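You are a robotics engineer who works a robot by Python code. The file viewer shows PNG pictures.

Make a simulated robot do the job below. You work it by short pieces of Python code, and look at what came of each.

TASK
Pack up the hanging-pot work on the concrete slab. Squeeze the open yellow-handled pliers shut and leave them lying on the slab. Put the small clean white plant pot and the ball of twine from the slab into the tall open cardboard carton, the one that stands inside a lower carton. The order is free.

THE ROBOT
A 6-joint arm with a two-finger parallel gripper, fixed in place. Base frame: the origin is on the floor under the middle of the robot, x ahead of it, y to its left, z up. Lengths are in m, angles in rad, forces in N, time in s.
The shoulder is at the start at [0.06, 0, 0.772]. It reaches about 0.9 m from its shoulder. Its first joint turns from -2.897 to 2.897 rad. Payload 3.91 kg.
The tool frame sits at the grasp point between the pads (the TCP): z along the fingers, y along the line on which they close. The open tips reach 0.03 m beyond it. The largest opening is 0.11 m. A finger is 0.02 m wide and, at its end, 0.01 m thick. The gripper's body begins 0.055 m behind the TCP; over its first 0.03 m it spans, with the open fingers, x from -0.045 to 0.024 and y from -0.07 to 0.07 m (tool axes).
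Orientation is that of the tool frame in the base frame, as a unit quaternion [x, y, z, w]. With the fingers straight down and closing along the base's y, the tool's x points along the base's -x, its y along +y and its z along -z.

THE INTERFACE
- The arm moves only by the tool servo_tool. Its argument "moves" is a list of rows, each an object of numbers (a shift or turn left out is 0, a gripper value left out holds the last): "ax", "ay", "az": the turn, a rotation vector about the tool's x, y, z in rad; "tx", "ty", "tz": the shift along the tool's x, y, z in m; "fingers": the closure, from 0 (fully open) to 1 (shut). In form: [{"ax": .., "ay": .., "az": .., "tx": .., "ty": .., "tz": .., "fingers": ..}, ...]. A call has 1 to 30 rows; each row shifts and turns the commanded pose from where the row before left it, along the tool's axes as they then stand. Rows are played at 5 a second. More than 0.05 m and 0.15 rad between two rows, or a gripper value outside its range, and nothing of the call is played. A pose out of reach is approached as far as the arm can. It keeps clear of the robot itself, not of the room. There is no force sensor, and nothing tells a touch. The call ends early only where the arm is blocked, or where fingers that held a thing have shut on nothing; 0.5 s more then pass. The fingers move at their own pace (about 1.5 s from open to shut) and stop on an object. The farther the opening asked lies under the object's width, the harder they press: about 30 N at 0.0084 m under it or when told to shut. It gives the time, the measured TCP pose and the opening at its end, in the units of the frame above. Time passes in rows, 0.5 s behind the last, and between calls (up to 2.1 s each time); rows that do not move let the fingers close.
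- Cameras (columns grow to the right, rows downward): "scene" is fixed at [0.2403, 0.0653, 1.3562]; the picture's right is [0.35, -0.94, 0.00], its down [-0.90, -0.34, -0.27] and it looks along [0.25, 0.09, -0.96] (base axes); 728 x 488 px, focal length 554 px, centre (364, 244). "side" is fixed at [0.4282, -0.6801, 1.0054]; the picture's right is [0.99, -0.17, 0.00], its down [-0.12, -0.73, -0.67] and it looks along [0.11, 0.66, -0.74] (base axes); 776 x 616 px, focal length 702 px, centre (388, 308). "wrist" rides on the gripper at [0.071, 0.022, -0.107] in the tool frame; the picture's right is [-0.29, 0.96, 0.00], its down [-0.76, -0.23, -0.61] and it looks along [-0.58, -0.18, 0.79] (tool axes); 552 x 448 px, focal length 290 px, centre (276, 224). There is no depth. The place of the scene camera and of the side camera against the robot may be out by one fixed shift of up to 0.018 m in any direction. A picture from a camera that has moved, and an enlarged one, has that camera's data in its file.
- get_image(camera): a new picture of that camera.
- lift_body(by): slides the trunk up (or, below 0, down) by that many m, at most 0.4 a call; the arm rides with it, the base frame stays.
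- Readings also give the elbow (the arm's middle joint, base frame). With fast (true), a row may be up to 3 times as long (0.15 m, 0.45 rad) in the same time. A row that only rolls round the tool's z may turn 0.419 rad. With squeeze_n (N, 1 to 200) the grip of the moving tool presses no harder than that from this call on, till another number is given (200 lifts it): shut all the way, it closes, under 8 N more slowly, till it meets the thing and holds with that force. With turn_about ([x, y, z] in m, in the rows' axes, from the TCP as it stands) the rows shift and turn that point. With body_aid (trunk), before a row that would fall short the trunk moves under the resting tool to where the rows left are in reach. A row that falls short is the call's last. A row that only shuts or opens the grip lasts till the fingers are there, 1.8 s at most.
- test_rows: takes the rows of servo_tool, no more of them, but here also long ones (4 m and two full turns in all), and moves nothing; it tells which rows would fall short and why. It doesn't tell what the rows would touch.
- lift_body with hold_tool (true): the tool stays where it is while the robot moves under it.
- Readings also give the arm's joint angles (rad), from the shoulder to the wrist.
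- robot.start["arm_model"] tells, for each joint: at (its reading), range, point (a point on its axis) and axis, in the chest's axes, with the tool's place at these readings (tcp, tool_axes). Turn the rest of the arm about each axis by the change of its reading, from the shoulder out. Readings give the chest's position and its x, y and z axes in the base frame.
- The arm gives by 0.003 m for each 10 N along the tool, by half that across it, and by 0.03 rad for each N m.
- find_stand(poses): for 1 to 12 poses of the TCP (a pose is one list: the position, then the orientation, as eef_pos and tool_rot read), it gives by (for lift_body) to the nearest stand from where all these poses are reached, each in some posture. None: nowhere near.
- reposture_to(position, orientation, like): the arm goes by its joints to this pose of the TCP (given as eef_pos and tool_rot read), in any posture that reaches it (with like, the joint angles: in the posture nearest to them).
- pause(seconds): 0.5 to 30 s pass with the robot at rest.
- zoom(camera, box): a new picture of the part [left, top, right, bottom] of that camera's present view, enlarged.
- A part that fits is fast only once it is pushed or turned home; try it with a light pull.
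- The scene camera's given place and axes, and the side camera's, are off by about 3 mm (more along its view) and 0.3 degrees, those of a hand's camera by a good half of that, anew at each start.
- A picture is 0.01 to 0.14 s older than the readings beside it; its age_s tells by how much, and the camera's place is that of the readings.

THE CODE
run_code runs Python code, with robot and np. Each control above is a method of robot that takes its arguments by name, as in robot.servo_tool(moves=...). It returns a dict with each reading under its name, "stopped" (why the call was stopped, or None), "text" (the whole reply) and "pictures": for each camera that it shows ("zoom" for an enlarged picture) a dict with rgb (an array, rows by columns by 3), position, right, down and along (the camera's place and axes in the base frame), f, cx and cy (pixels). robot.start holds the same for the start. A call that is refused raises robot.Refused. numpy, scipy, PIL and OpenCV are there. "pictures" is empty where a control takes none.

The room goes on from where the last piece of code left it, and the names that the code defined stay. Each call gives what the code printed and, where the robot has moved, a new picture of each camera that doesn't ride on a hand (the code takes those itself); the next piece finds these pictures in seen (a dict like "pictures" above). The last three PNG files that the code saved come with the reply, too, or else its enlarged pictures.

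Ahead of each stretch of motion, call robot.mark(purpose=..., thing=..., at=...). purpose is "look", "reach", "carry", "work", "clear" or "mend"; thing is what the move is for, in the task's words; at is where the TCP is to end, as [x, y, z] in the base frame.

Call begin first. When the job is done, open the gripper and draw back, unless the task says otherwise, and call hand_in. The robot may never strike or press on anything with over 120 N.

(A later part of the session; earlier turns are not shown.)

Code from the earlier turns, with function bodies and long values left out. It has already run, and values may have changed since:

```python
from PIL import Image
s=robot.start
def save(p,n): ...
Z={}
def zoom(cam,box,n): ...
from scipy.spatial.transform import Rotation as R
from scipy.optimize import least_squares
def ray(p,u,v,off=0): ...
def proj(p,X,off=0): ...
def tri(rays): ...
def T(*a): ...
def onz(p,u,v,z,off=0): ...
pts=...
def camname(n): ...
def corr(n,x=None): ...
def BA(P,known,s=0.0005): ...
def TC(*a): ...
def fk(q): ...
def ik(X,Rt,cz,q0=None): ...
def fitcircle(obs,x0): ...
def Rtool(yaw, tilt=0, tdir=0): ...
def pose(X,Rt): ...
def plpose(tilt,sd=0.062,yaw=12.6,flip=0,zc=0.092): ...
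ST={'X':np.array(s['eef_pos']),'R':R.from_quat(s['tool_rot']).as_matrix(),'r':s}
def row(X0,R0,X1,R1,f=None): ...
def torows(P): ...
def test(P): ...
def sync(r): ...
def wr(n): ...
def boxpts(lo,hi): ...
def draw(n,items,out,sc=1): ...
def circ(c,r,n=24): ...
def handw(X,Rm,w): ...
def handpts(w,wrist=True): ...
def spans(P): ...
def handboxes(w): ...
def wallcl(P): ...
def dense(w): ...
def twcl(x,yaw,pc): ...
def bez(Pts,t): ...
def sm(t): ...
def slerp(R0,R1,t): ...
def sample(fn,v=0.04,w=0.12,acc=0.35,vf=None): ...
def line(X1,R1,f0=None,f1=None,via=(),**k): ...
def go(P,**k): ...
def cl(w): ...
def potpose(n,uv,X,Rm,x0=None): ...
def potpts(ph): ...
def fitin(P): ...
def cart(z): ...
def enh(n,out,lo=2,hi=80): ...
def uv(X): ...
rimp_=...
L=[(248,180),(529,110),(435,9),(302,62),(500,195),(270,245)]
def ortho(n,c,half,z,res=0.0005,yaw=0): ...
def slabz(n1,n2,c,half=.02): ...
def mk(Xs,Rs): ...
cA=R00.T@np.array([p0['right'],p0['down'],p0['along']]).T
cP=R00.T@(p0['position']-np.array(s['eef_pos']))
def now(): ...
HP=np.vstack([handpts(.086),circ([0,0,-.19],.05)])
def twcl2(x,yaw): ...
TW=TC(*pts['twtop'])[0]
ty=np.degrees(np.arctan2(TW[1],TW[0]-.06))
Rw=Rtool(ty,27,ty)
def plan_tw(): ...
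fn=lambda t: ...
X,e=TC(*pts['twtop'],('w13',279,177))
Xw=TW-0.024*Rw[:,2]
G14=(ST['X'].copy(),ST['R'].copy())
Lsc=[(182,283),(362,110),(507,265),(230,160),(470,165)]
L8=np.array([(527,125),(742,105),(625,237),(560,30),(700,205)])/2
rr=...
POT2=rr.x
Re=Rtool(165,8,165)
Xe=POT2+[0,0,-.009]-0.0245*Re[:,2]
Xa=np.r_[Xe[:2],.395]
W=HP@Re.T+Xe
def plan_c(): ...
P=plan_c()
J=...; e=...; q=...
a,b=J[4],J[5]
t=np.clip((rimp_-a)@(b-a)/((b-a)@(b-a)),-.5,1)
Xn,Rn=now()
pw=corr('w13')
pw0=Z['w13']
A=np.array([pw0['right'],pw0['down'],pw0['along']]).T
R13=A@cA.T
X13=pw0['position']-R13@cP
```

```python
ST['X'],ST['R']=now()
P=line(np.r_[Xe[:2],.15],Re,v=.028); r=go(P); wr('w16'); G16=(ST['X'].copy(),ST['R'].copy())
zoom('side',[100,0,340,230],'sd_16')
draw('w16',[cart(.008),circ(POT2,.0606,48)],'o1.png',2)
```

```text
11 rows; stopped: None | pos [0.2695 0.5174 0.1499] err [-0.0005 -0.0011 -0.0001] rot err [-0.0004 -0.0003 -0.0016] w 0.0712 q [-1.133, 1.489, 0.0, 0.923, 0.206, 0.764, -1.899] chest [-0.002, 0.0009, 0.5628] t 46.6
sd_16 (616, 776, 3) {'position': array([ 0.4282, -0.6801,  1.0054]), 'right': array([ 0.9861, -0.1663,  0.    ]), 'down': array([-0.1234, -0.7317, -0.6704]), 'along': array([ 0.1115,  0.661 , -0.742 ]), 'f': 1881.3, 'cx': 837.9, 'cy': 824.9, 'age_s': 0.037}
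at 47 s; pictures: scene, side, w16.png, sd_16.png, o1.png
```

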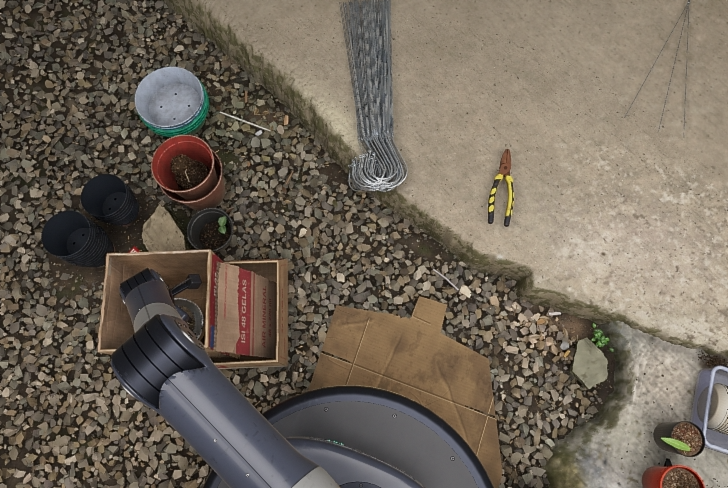

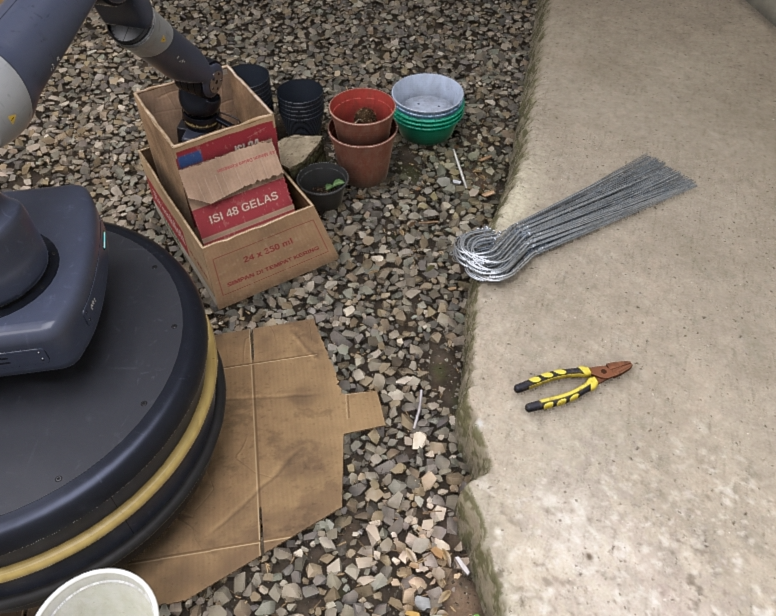

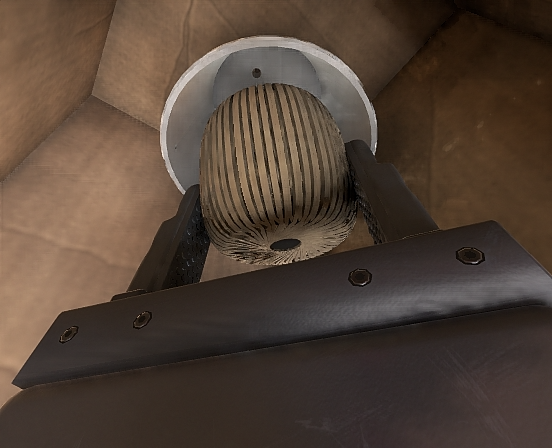

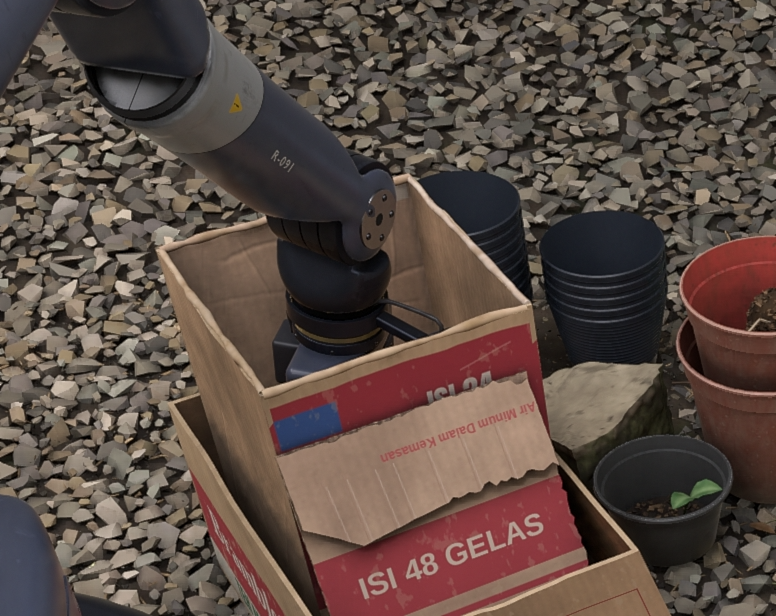

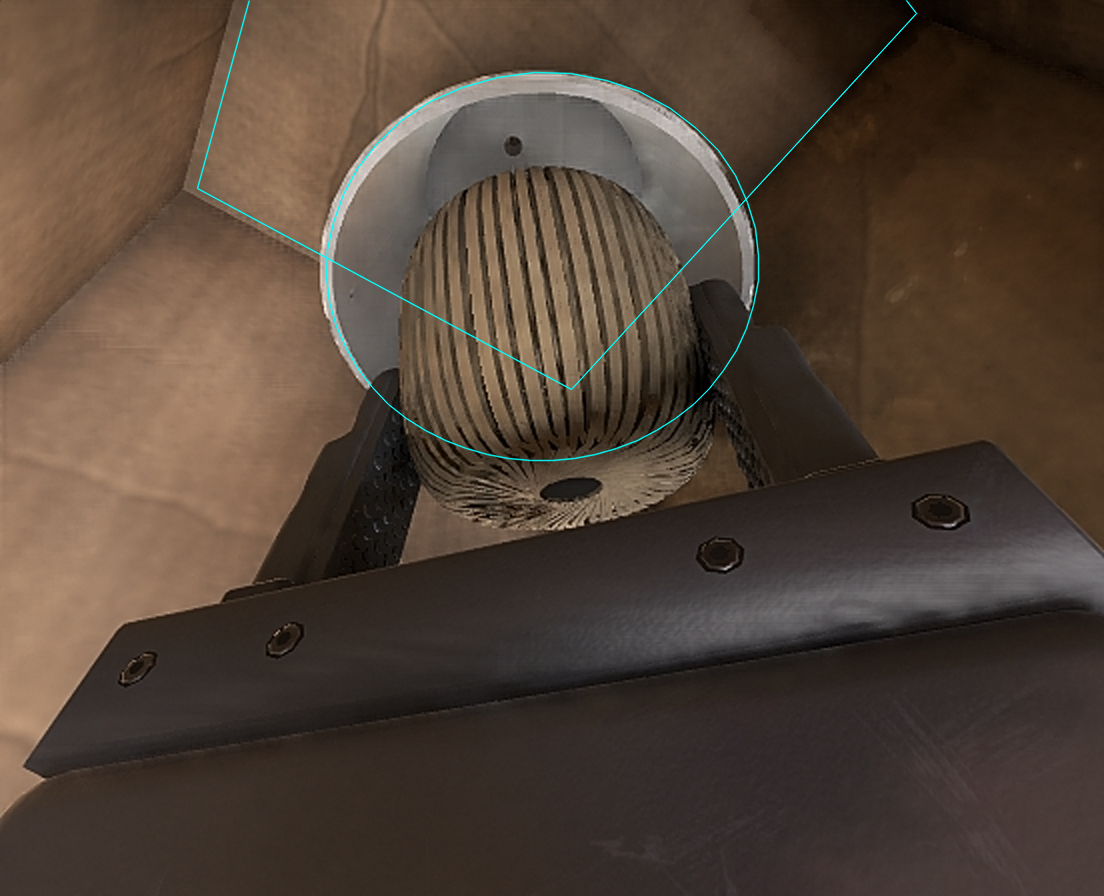

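```python
Xf=np.r_[Xe[:2]+0.001*np.array([.26,.97]),.107]
r=go(line(Xf,Re,v=.012))
robot.mark(purpose='clear',thing='ball of twine',at=[float(Xf[0]),float(Xf[1]),0.40])
r=go([(ST['X'],ST['R'],cl(.079))])
wr('w17'); draw('w17',[circ(POT2,.0606,48)],'o1.png',2)
```

```text
6 rows; stopped: None | pos [0.2706 0.5181 0.1075] err [ 0.0003 -0.0013  0.0005] rot err [-0.0004 -0.0003 -0.0016] w 0.0712 q [-1.133, 1.602, 0.0, 0.819, 0.208, 0.756, -1.899] chest [-0.002, 0.0009, 0.5628] t 48.6
1 rows; stopped: None | pos [0.2703 0.5183 0.1077] err [-0.0003  0.0002  0.0002] rot err [ 0.0006 -0.0001  0.0079] w 0.0786 q [-1.134, 1.602, 0.0, 0.817, 0.204, 0.759, -1.904] chest [-0.002, 0.0009, 0.5628] t 49.2
at 49 s; pictures: scene, side, w17.png, o1.png
```

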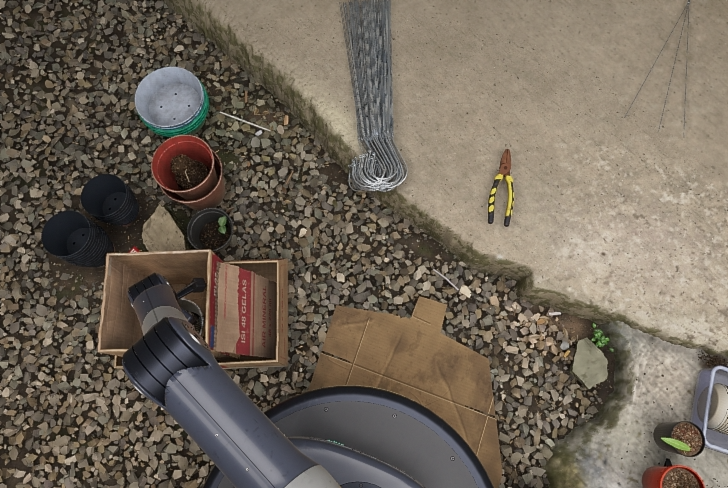

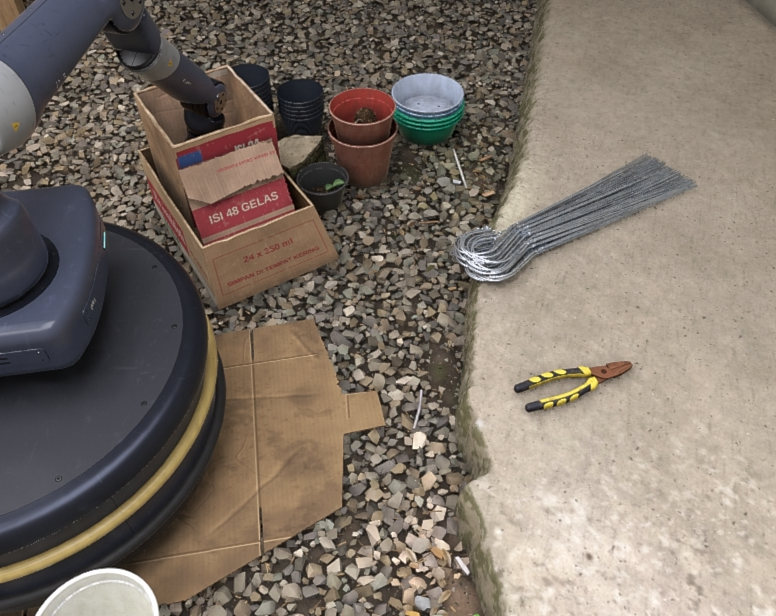

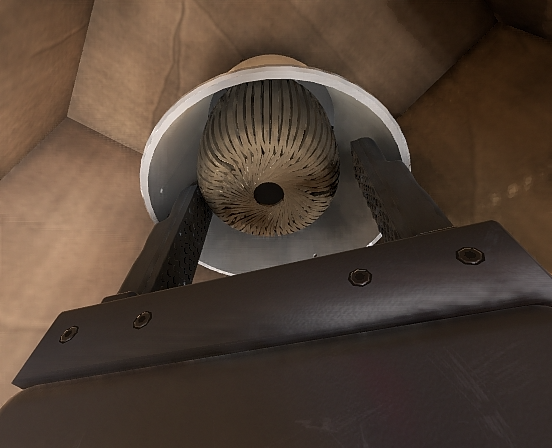

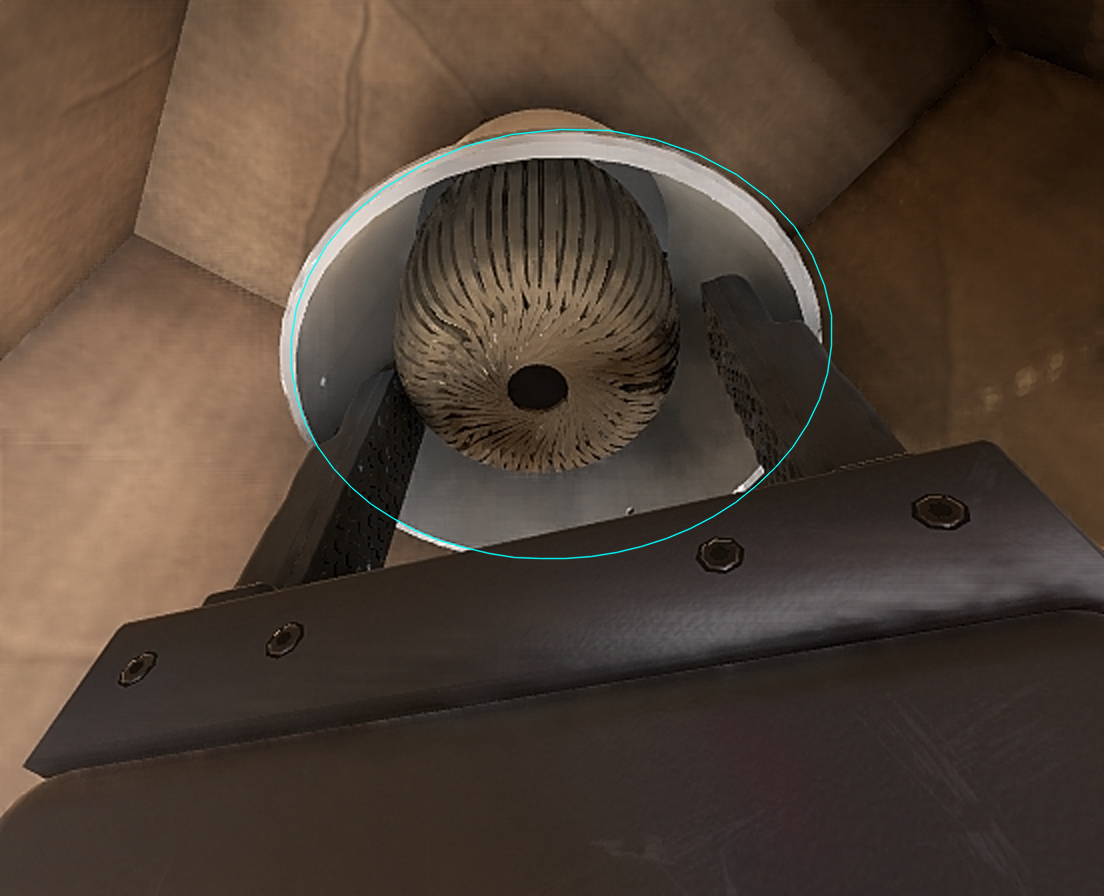

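```python
X0,R0=ST['X'].copy(),ST['R'].copy(); Xend=np.r_[X0[:2]+[0,.001],.47]
robot.mark(purpose='clear',thing='ball of twine',at=[float(v) for v in Xend])
P=sample(lambda t:(X0+(Xend-X0)*t,R0,cl(.079)*(1-sm((t-.62)/.3))),vf=lambda t:.016+.022*min(1,t*4))
print(test(P)); r=go(P); wr('w18')
zoom('scene',[450,140,560,240],'sc_18'); zoom('side',[110,50,360,320],'sd_18')
```

```text
every row is in reach
13 rows; stopped: None | pos [0.271  0.5212 0.4692] err [ 0.0007  0.0019 -0.0008] rot err [-0.002   0.0003  0.0001] w 0.0864 q [-1.133, 0.883, 0.0, 1.045, 0.148, 1.243, -1.803] chest [-0.0021, 0.0008, 0.5628] t 52.5
sc_18 (488, 728, 3) {'position': array([0.2403, 0.0653, 1.3562]), 'right': array([ 0.3482, -0.9374,  0.    ]), 'down': array([-0.9023, -0.3352, -0.2712]), 'along': array([ 0.2543,  0.0945, -0.9625]), 'f': 2704.8, 'cx': -324.1, 'cy': 507.5, 'age_s': 0.045}
sd_18 (616, 776, 3) {'position': array([ 0.4282, -0.6801,  1.0054]), 'right': array([ 0.9861, -0.1663,  0.    ]), 'down': array([-0.1234, -0.7317, -0.6704]), 'along': array([ 0.1115,  0.661 , -0.742 ]), 'f': 1602.6, 'cx': 737.1, 'cy': 588.6, 'age_s': 0.028}
at 53 s; pictures: scene, side, w18.png, sc_18.png, sd_18.png
```

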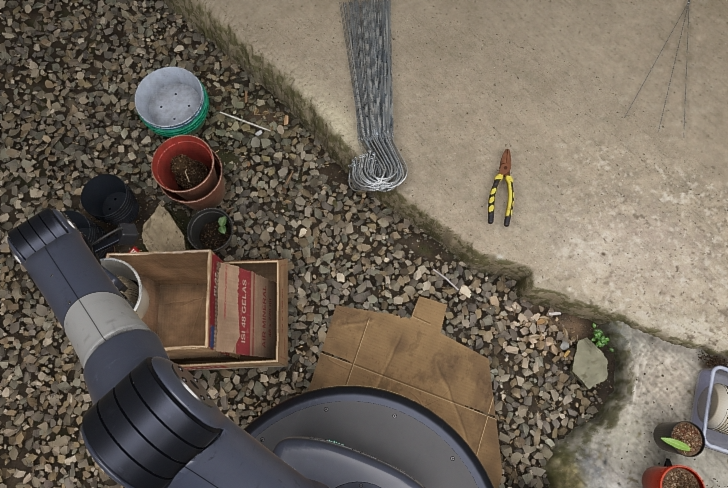

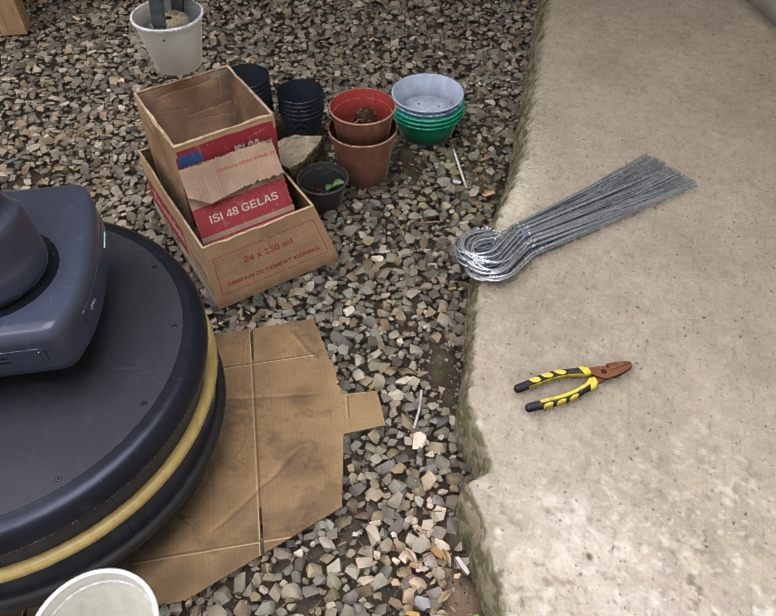

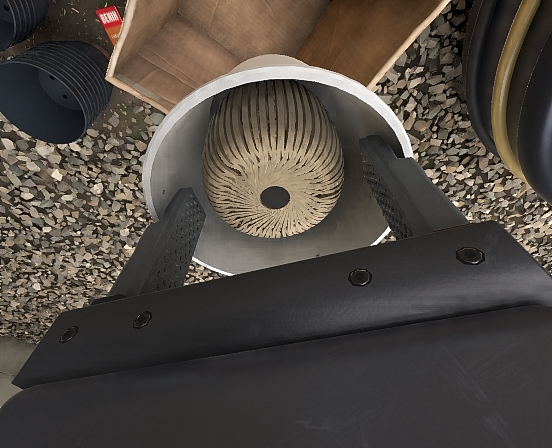

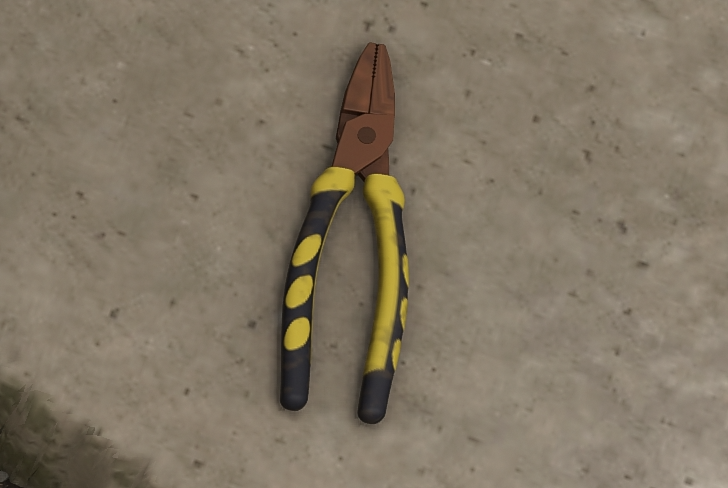

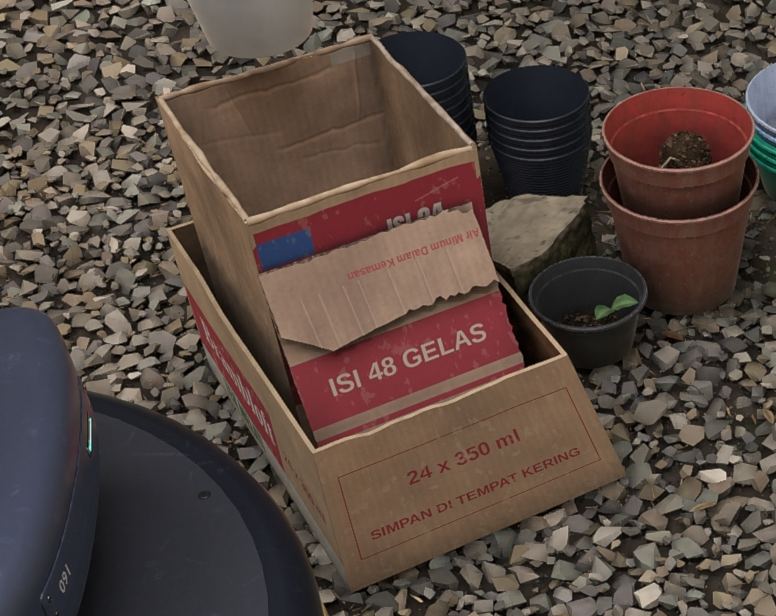

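```python
print(r['text']); print([(round(p[0][2],3),round(.11*(1-p[2]),4)) for p in P])
wr('w19'); G19=now(); print(G19[0])
zoom('side',[115,0,235,95],'sd_19'); zoom('wrist',[120,40,440,300],'w19z')
Pr=G19[0]+(POT2-X0)
draw('w19',[circ(Pr,.0606,48),circ(Pr,.0565,48)]+handw(*G19,.0864)[3:7],'o1.png',2)
```

```text
time: 52.5
eef_pos: [0.271, 0.5212, 0.4692]
tool_rot: [0.989, -0.127, -0.069, -0.008]
width: 0.0864
joint angles: [-1.133, 0.883, 0.0, 1.045, 0.148, 1.243, -1.803]
elbow: [0.17, 0.2386, 0.8183]
joints allow a turn about the tool's z of: [4.712, -1.222]
trunk travel left (down, up): [-0.002, 0.588]
chest position: [-0.0021, 0.0008, 0.5628]
chest axes: [[1.0, 0.0, 0.0036], [0.0, 1.0, -0.0014], [-0.0036, 0.0014, 1.0]]
[(np.float64(0.113), np.float64(0.079)), (np.float64(0.126), np.float64(0.079)), (np.float64(0.148), np.float64(0.079)), (np.float64(0.176), np.float64(0.079)), (np.float64(0.211), np.float64(0.079)), (np.float64(0.248), np.float64(0.079)), (np.float64(0.285), np.float64(0.079)), (np.float64(0.321), np.float64(0.079)), (np.float64(0.358), np.float64(0.0834)), (np.float64(0.395), np.float64(0.0979)), (np.float64(0.431), np.float64(0.1093)), (np.float64(0.457), np.float64(0.11)), (np.float64(0.47), np.float64(0.11))]
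[0.2695 0.5226 0.4692]
sd_19 (616, 776, 3) {'position': array([ 0.4282, -0.6801,  1.0054]), 'right': array([ 0.9861, -0.1663,  0.    ]), 'down': array([-0.1234, -0.7317, -0.6704]), 'along': array([ 0.1115,  0.661 , -0.742 ]), 'f': 4542.4, 'cx': 1765.4, 'cy': 1991.7, 'age_s': 0.037}
w19z (448, 552, 3) {'position': array([0.3473, 0.4789, 0.5645]), 'right': array([-0.5211, -0.8525,  0.0419]), 'down': array([-0.5879,  0.394 ,  0.7065]), 'along': array([-0.6188,  0.3435, -0.7065]), 'f': 499.8, 'cx': 269.1, 'cy': 317.0, 'age_s': 0.029}
at 56 s; pictures: sd_19.png, w19z.png, o1.png
```

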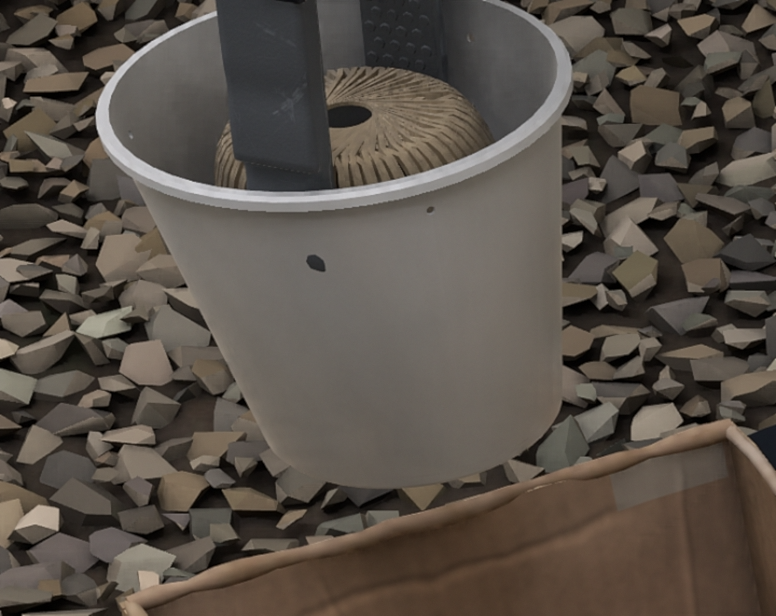

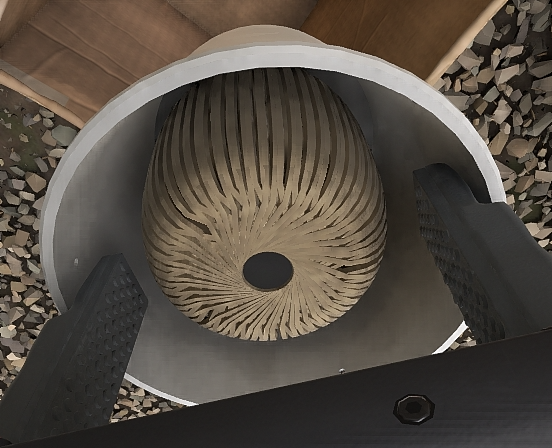

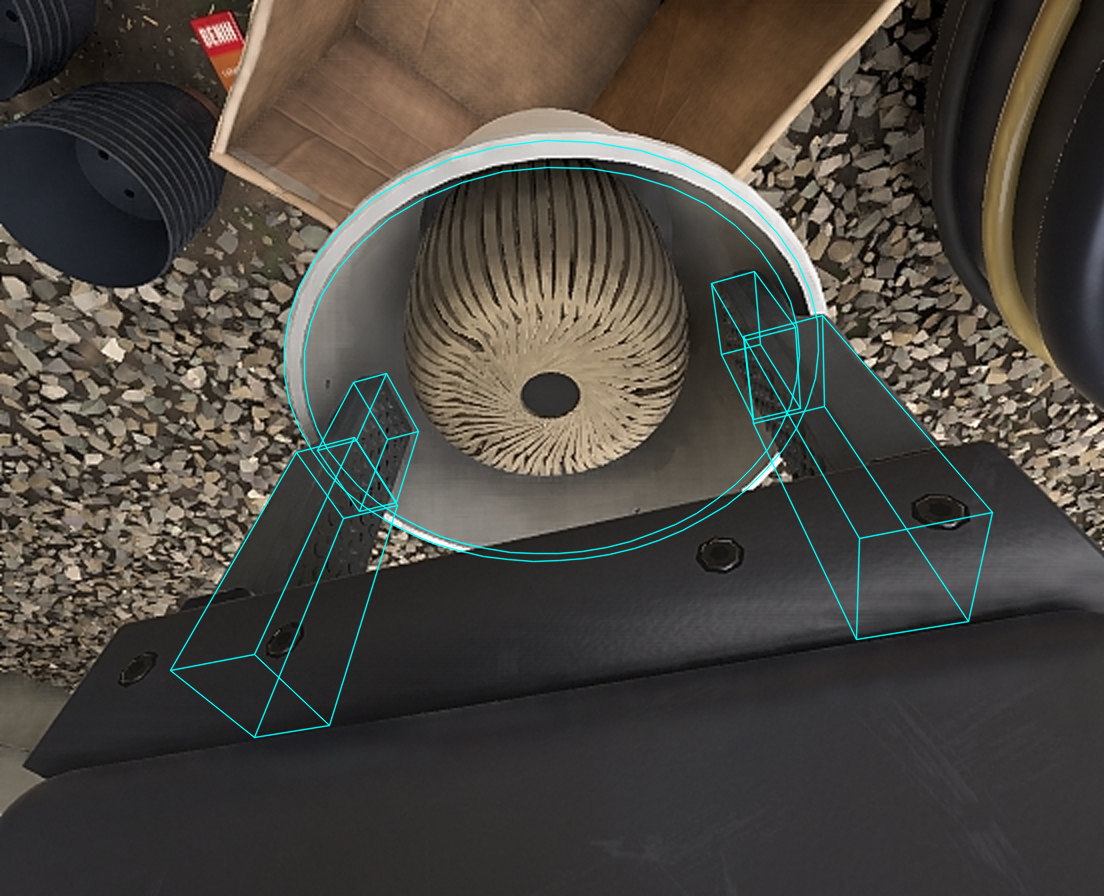

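```python
obs={'w19z':[(39,250),(265,44),(505,195),(110,100),(430,90),(190,405),(455,338)],'sd_19':[(95,118),(572,75),(290,208),(480,172)]}
def f(x):
    n=R.from_rotvec([x[3],x[4],0]).apply([0,0,1]);o_=[]
    for k,LL in obs.items():
        for u,v in LL:
            o,d=ray(corr(k),u,v); Y=o+d*((x[:3]-o)@n)/(d@n); o_.append(np.linalg.norm(Y-x[:3])-.0606)
    return o_
rr=least_squares(f,np.r_[Pr,0,0]);print(rr.x,rr.x[:3]-G19[0],np.abs(rr.fun).max(),'was',POT2-X0)
Xt,e=TC(('w19z',268,270),('sd_19',346,116));print('twine top',Xt,e,Xt-rr.x[:3],'tool',G19[1].T@(Xt-G19[0]))
PR=rr.x
# twine radius against height, from its outline in the wrist picture before the grasp
for dz in(.008,.012,.016,.02,.035):
    c=np.r_[TW[:2],.1632-dz]; best=[]
    for u,v in np.array([(433,230),(434,290),(440,330),(451,361),(480,388),(661,300),(655,335),(635,368),(600,390),(657,245)])/2:
        best.append(np.linalg.norm(onz(corr('w13'),u,v,c[2])[:2]-c[:2]))
    print(dz,min(best[:5]),min(best[5:]))
```

```text
[0.2662 0.5216 0.4601 0.0268 0.0171] [-0.0033 -0.001  -0.0091] 0.0010374020707646578 was [-0.0036  0.001  -0.0087]
twine top [0.2668 0.5238 0.4524] [0.0004, 0.0004] [ 0.0006  0.0023 -0.0077] tool [-0.0006 -0.0006  0.017 ]
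0.008 0.03624939764561381 0.03380256096831942
0.012 0.037373710233998846 0.035042587938676165
0.016 0.037710490851442804 0.03602246590177596
0.02 0.038702172765684995 0.03769601584239761
0.035 0.039185116133316 0.03873849421571943
at 56 s; pictures: none, as the robot has not moved
```

```python
ST['X'],ST['R']=now()
Xm=np.array([0.2715,0.5175,0.1072])
robot.mark(purpose='mend',thing='small white plant pot',at=[float(v) for v in Xm])
X0m,R0m=ST['X'].copy(),ST['R'].copy()
P=sample(lambda t:(bez([X0m,np.r_[Xm[:2],.35],np.r_[Xm[:2],.23],Xm],t),slerp(R0m,Re,t)),vf=lambda t:.012+.02*min(1,(1-t)*4))
print(test(P)); r=go(P); wr('w20')
assert r['stopped'] is None and ST['X'][2]<.112
r=go([(ST['X'],ST['R'],cl(.074))]); wr('w21'); zoom('wrist',[120,40,440,300],'w21z')
```

```text
every row is in reach
15 rows; stopped: None | pos [0.2721 0.5156 0.107 ] err [ 0.0006 -0.0019 -0.0002] rot err [-0.0041  0.0022 -0.0013] w 0.0876 q [-1.129, 1.602, 0.0, 0.822, 0.204, 0.757, -1.899] chest [-0.002, 0.0009, 0.5628] t 61.6
1 rows; stopped: None | pos [0.2727 0.5152 0.1075] err [ 0.0006 -0.0004  0.0005] rot err [ 0.0058 -0.0008 -0.0024] w 0.0745 q [-1.127, 1.597, 0.0, 0.831, 0.211, 0.749, -1.906] chest [-0.002, 0.0009, 0.5628] t 62.7
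w21z (448, 552, 3) {'position': array([0.3488, 0.4727, 0.2039]), 'right': array([-0.5279, -0.8483,  0.0392]), 'down': array([-0.5836,  0.396 ,  0.7089]), 'along': array([-0.6169,  0.3514, -0.7042]), 'f': 499.8, 'cx': 269.1, 'cy': 317.0, 'age_s': 0.016}
at 63 s; pictures: scene, side, w20.png, w21.png, w21z.png
```

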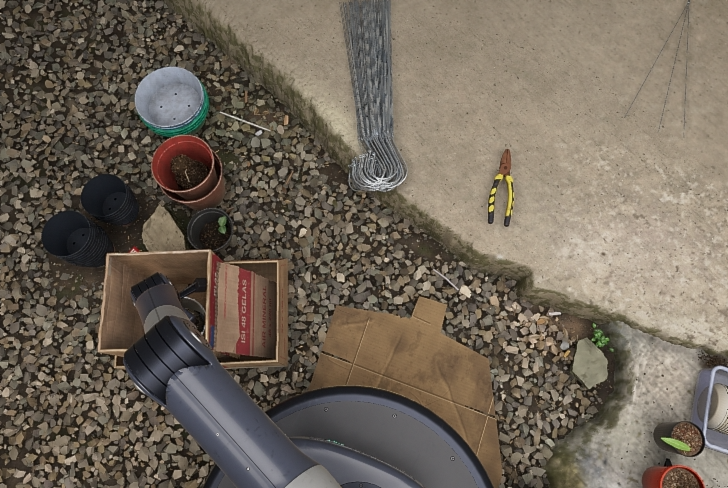

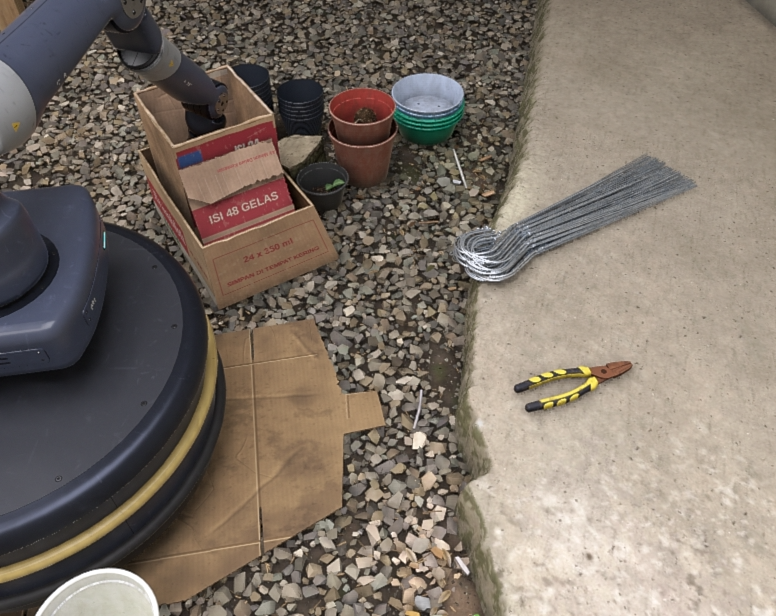

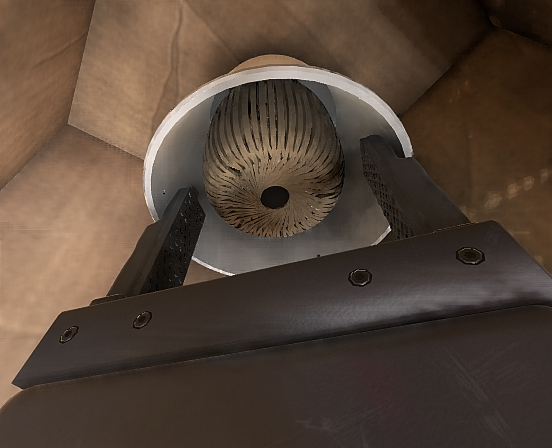

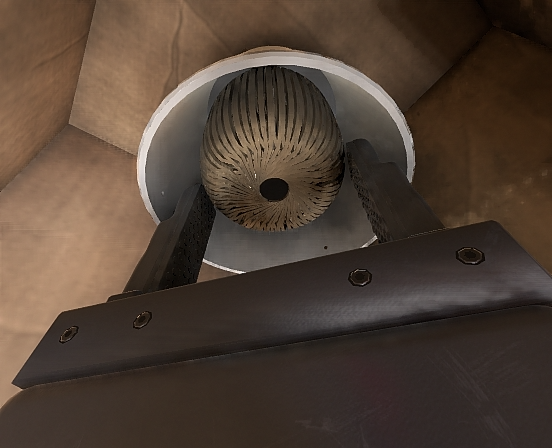

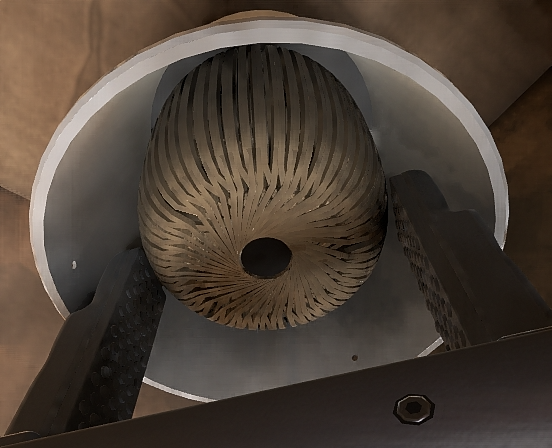

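```python
robot.mark(purpose='clear',thing='small white plant pot and ball of twine',at=[0.272,0.517,0.47])
r=go(line(np.array([0.2725,0.516,0.16]),Re,v=.014)); wr('w22')
draw('w22',[circ(POT2,.0606,48)],'o1.png',2)
```

```text
6 rows; stopped: None | pos [0.2726 0.5165 0.1603] err [0.0001 0.0005 0.0003] rot err [0.0005 0.0016 0.0064] w 0.0745 q [-1.129, 1.464, 0.0, 0.939, 0.204, 0.771, -1.904] chest [-0.002, 0.0009, 0.5628] t 64.3
at 64 s; pictures: scene, side, w22.png, o1.png
```

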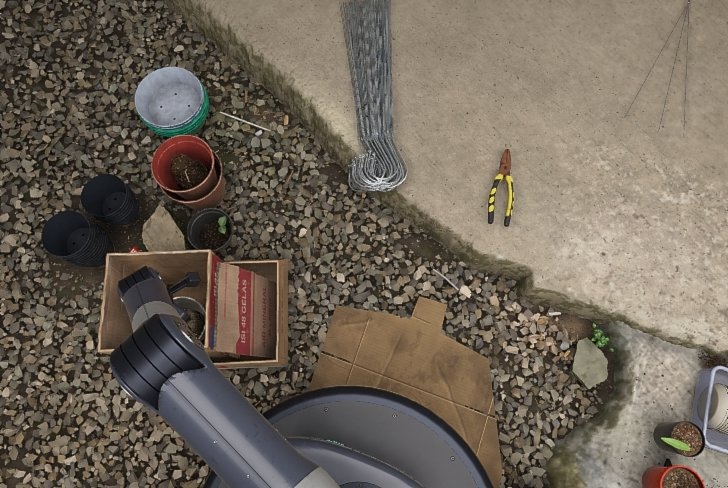

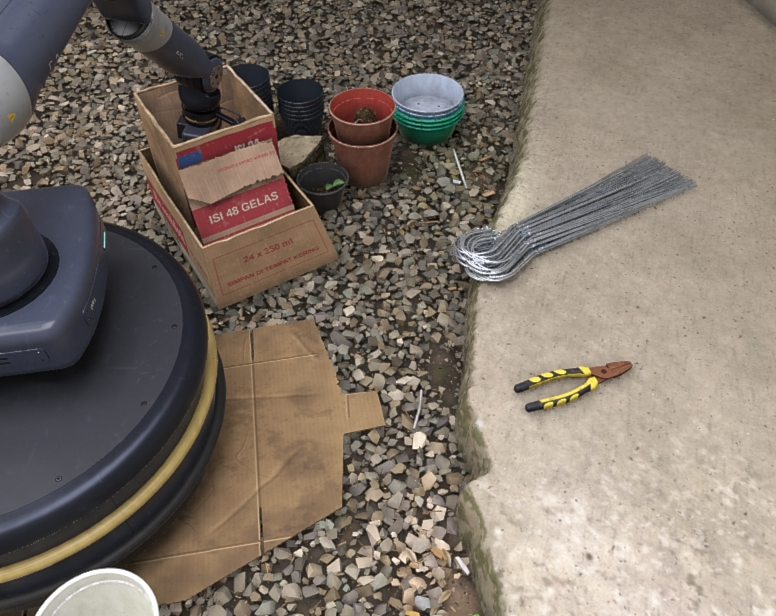

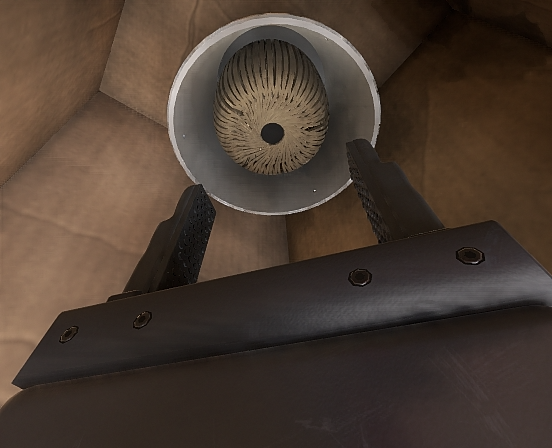

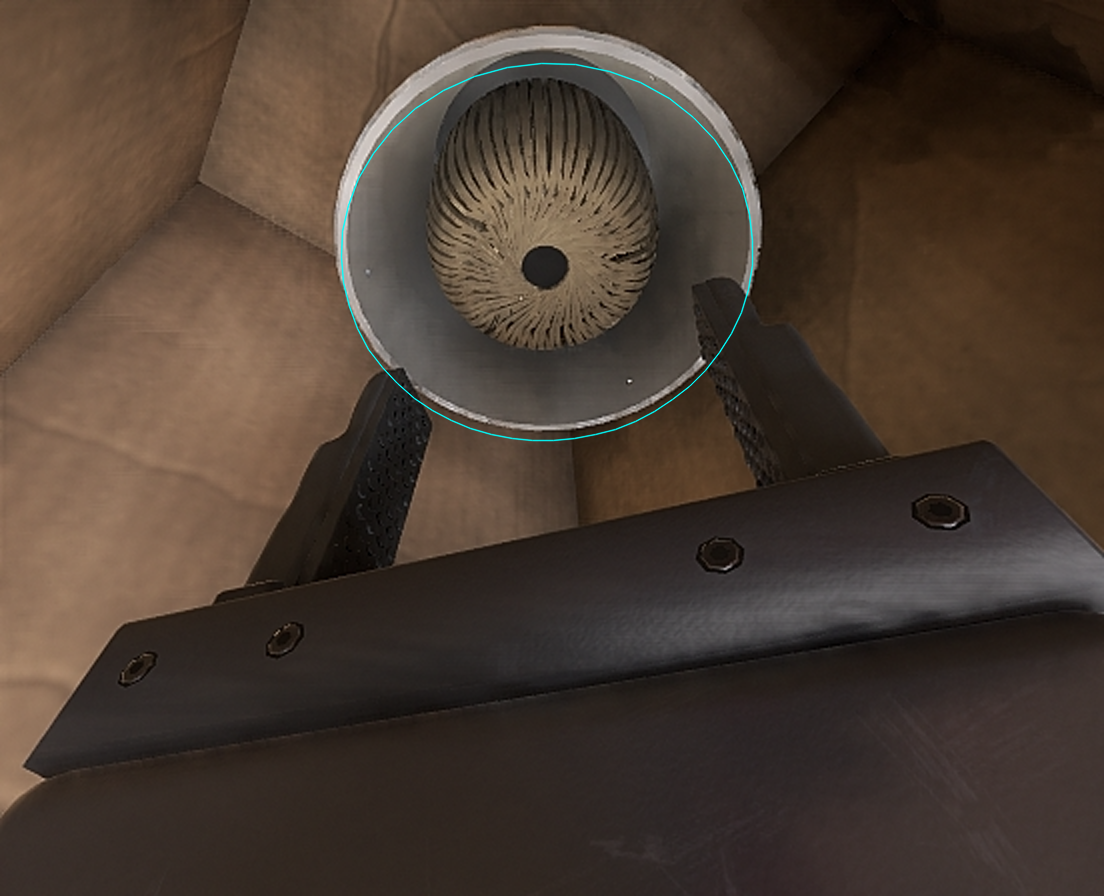

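```python
X0,R0=ST['X'].copy(),ST['R'].copy(); Xend=np.array([0.271,0.518,.46])
P=sample(lambda t:(X0+(Xend-X0)*t,R0,None if t<.62 else cl(.08)*(1-sm((t-.6)/.3))),v=.036)
print(test(P)); r=go(P); wr('w23')
zoom('scene',[85,235,300,380],'sc_23')
a=np.asarray(s['pictures']['side']['rgb']).astype(float); b=np.asarray(robot.get_image(camera='side')['pictures']['side']['rgb']).astype(float)
Image.fromarray(np.clip(np.abs(a-b)*3,0,255).astype(np.uint8)).save('diff.png')
```

```text
every row is in reach
11 rows; stopped: None | pos [0.2717 0.5186 0.4574] err [ 0.0007  0.0006 -0.0026] rot err [-0.0029 -0.0057 -0.0019] w 0.1099 q [-1.133, 0.89, 0.0, 1.066, 0.147, 1.215, -1.805] chest [-0.0021, 0.0008, 0.5628] t 67.5
sc_23 (488, 728, 3) {'position': array([0.2403, 0.0653, 1.3562]), 'right': array([ 0.3482, -0.9374,  0.    ]), 'down': array([-0.9023, -0.3352, -0.2712]), 'along': array([ 0.2543,  0.0945, -0.9625]), 'f': 1865.4, 'cx': 941.2, 'cy': 30.3, 'age_s': 0.016}
at 68 s; pictures: scene, side, w23.png, sc_23.png, diff.png
```

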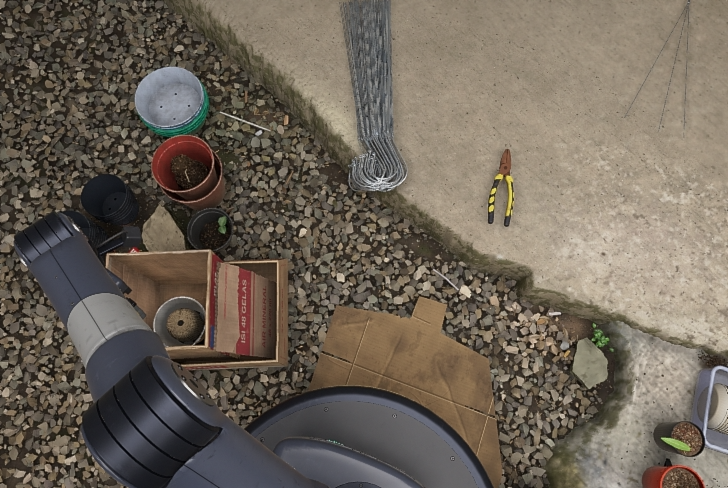

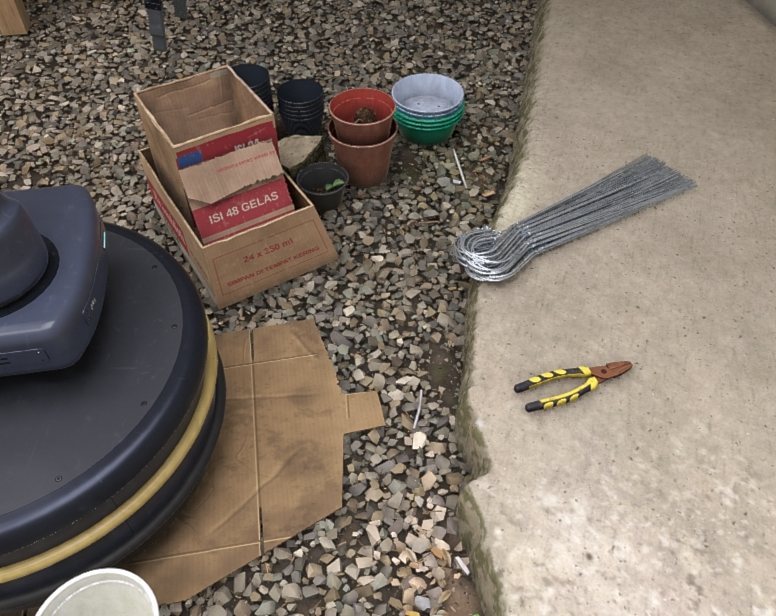

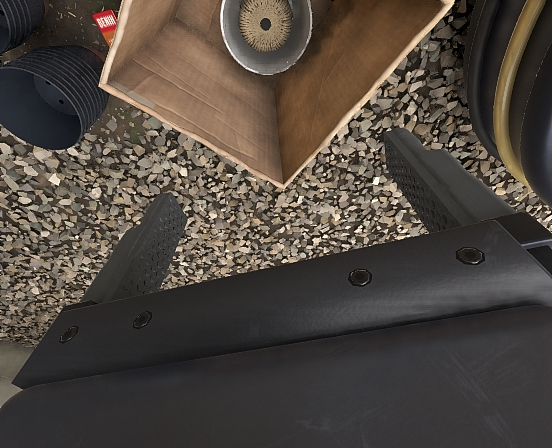

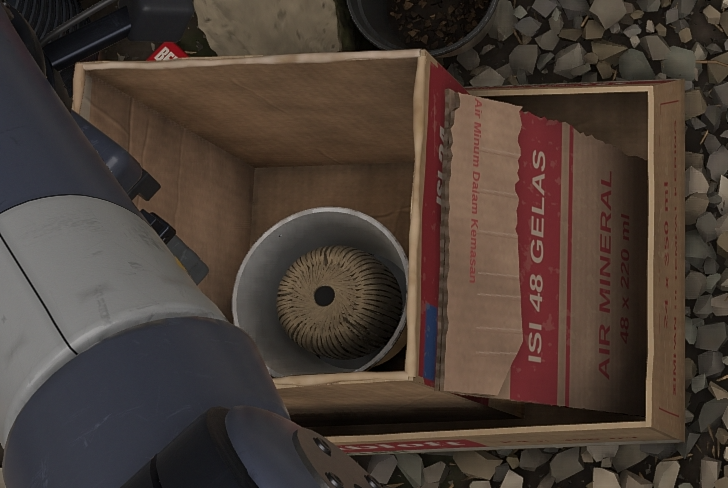

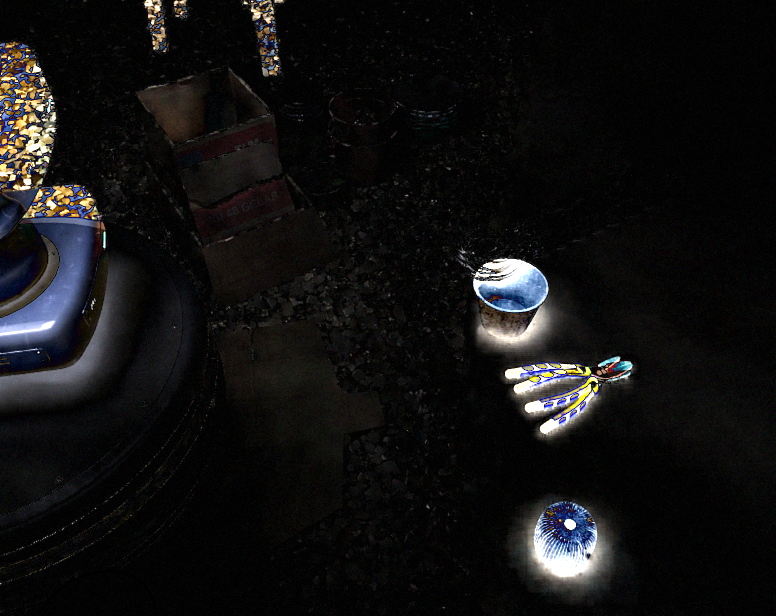

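Request:
hand_in()

```text
Handed in.
```

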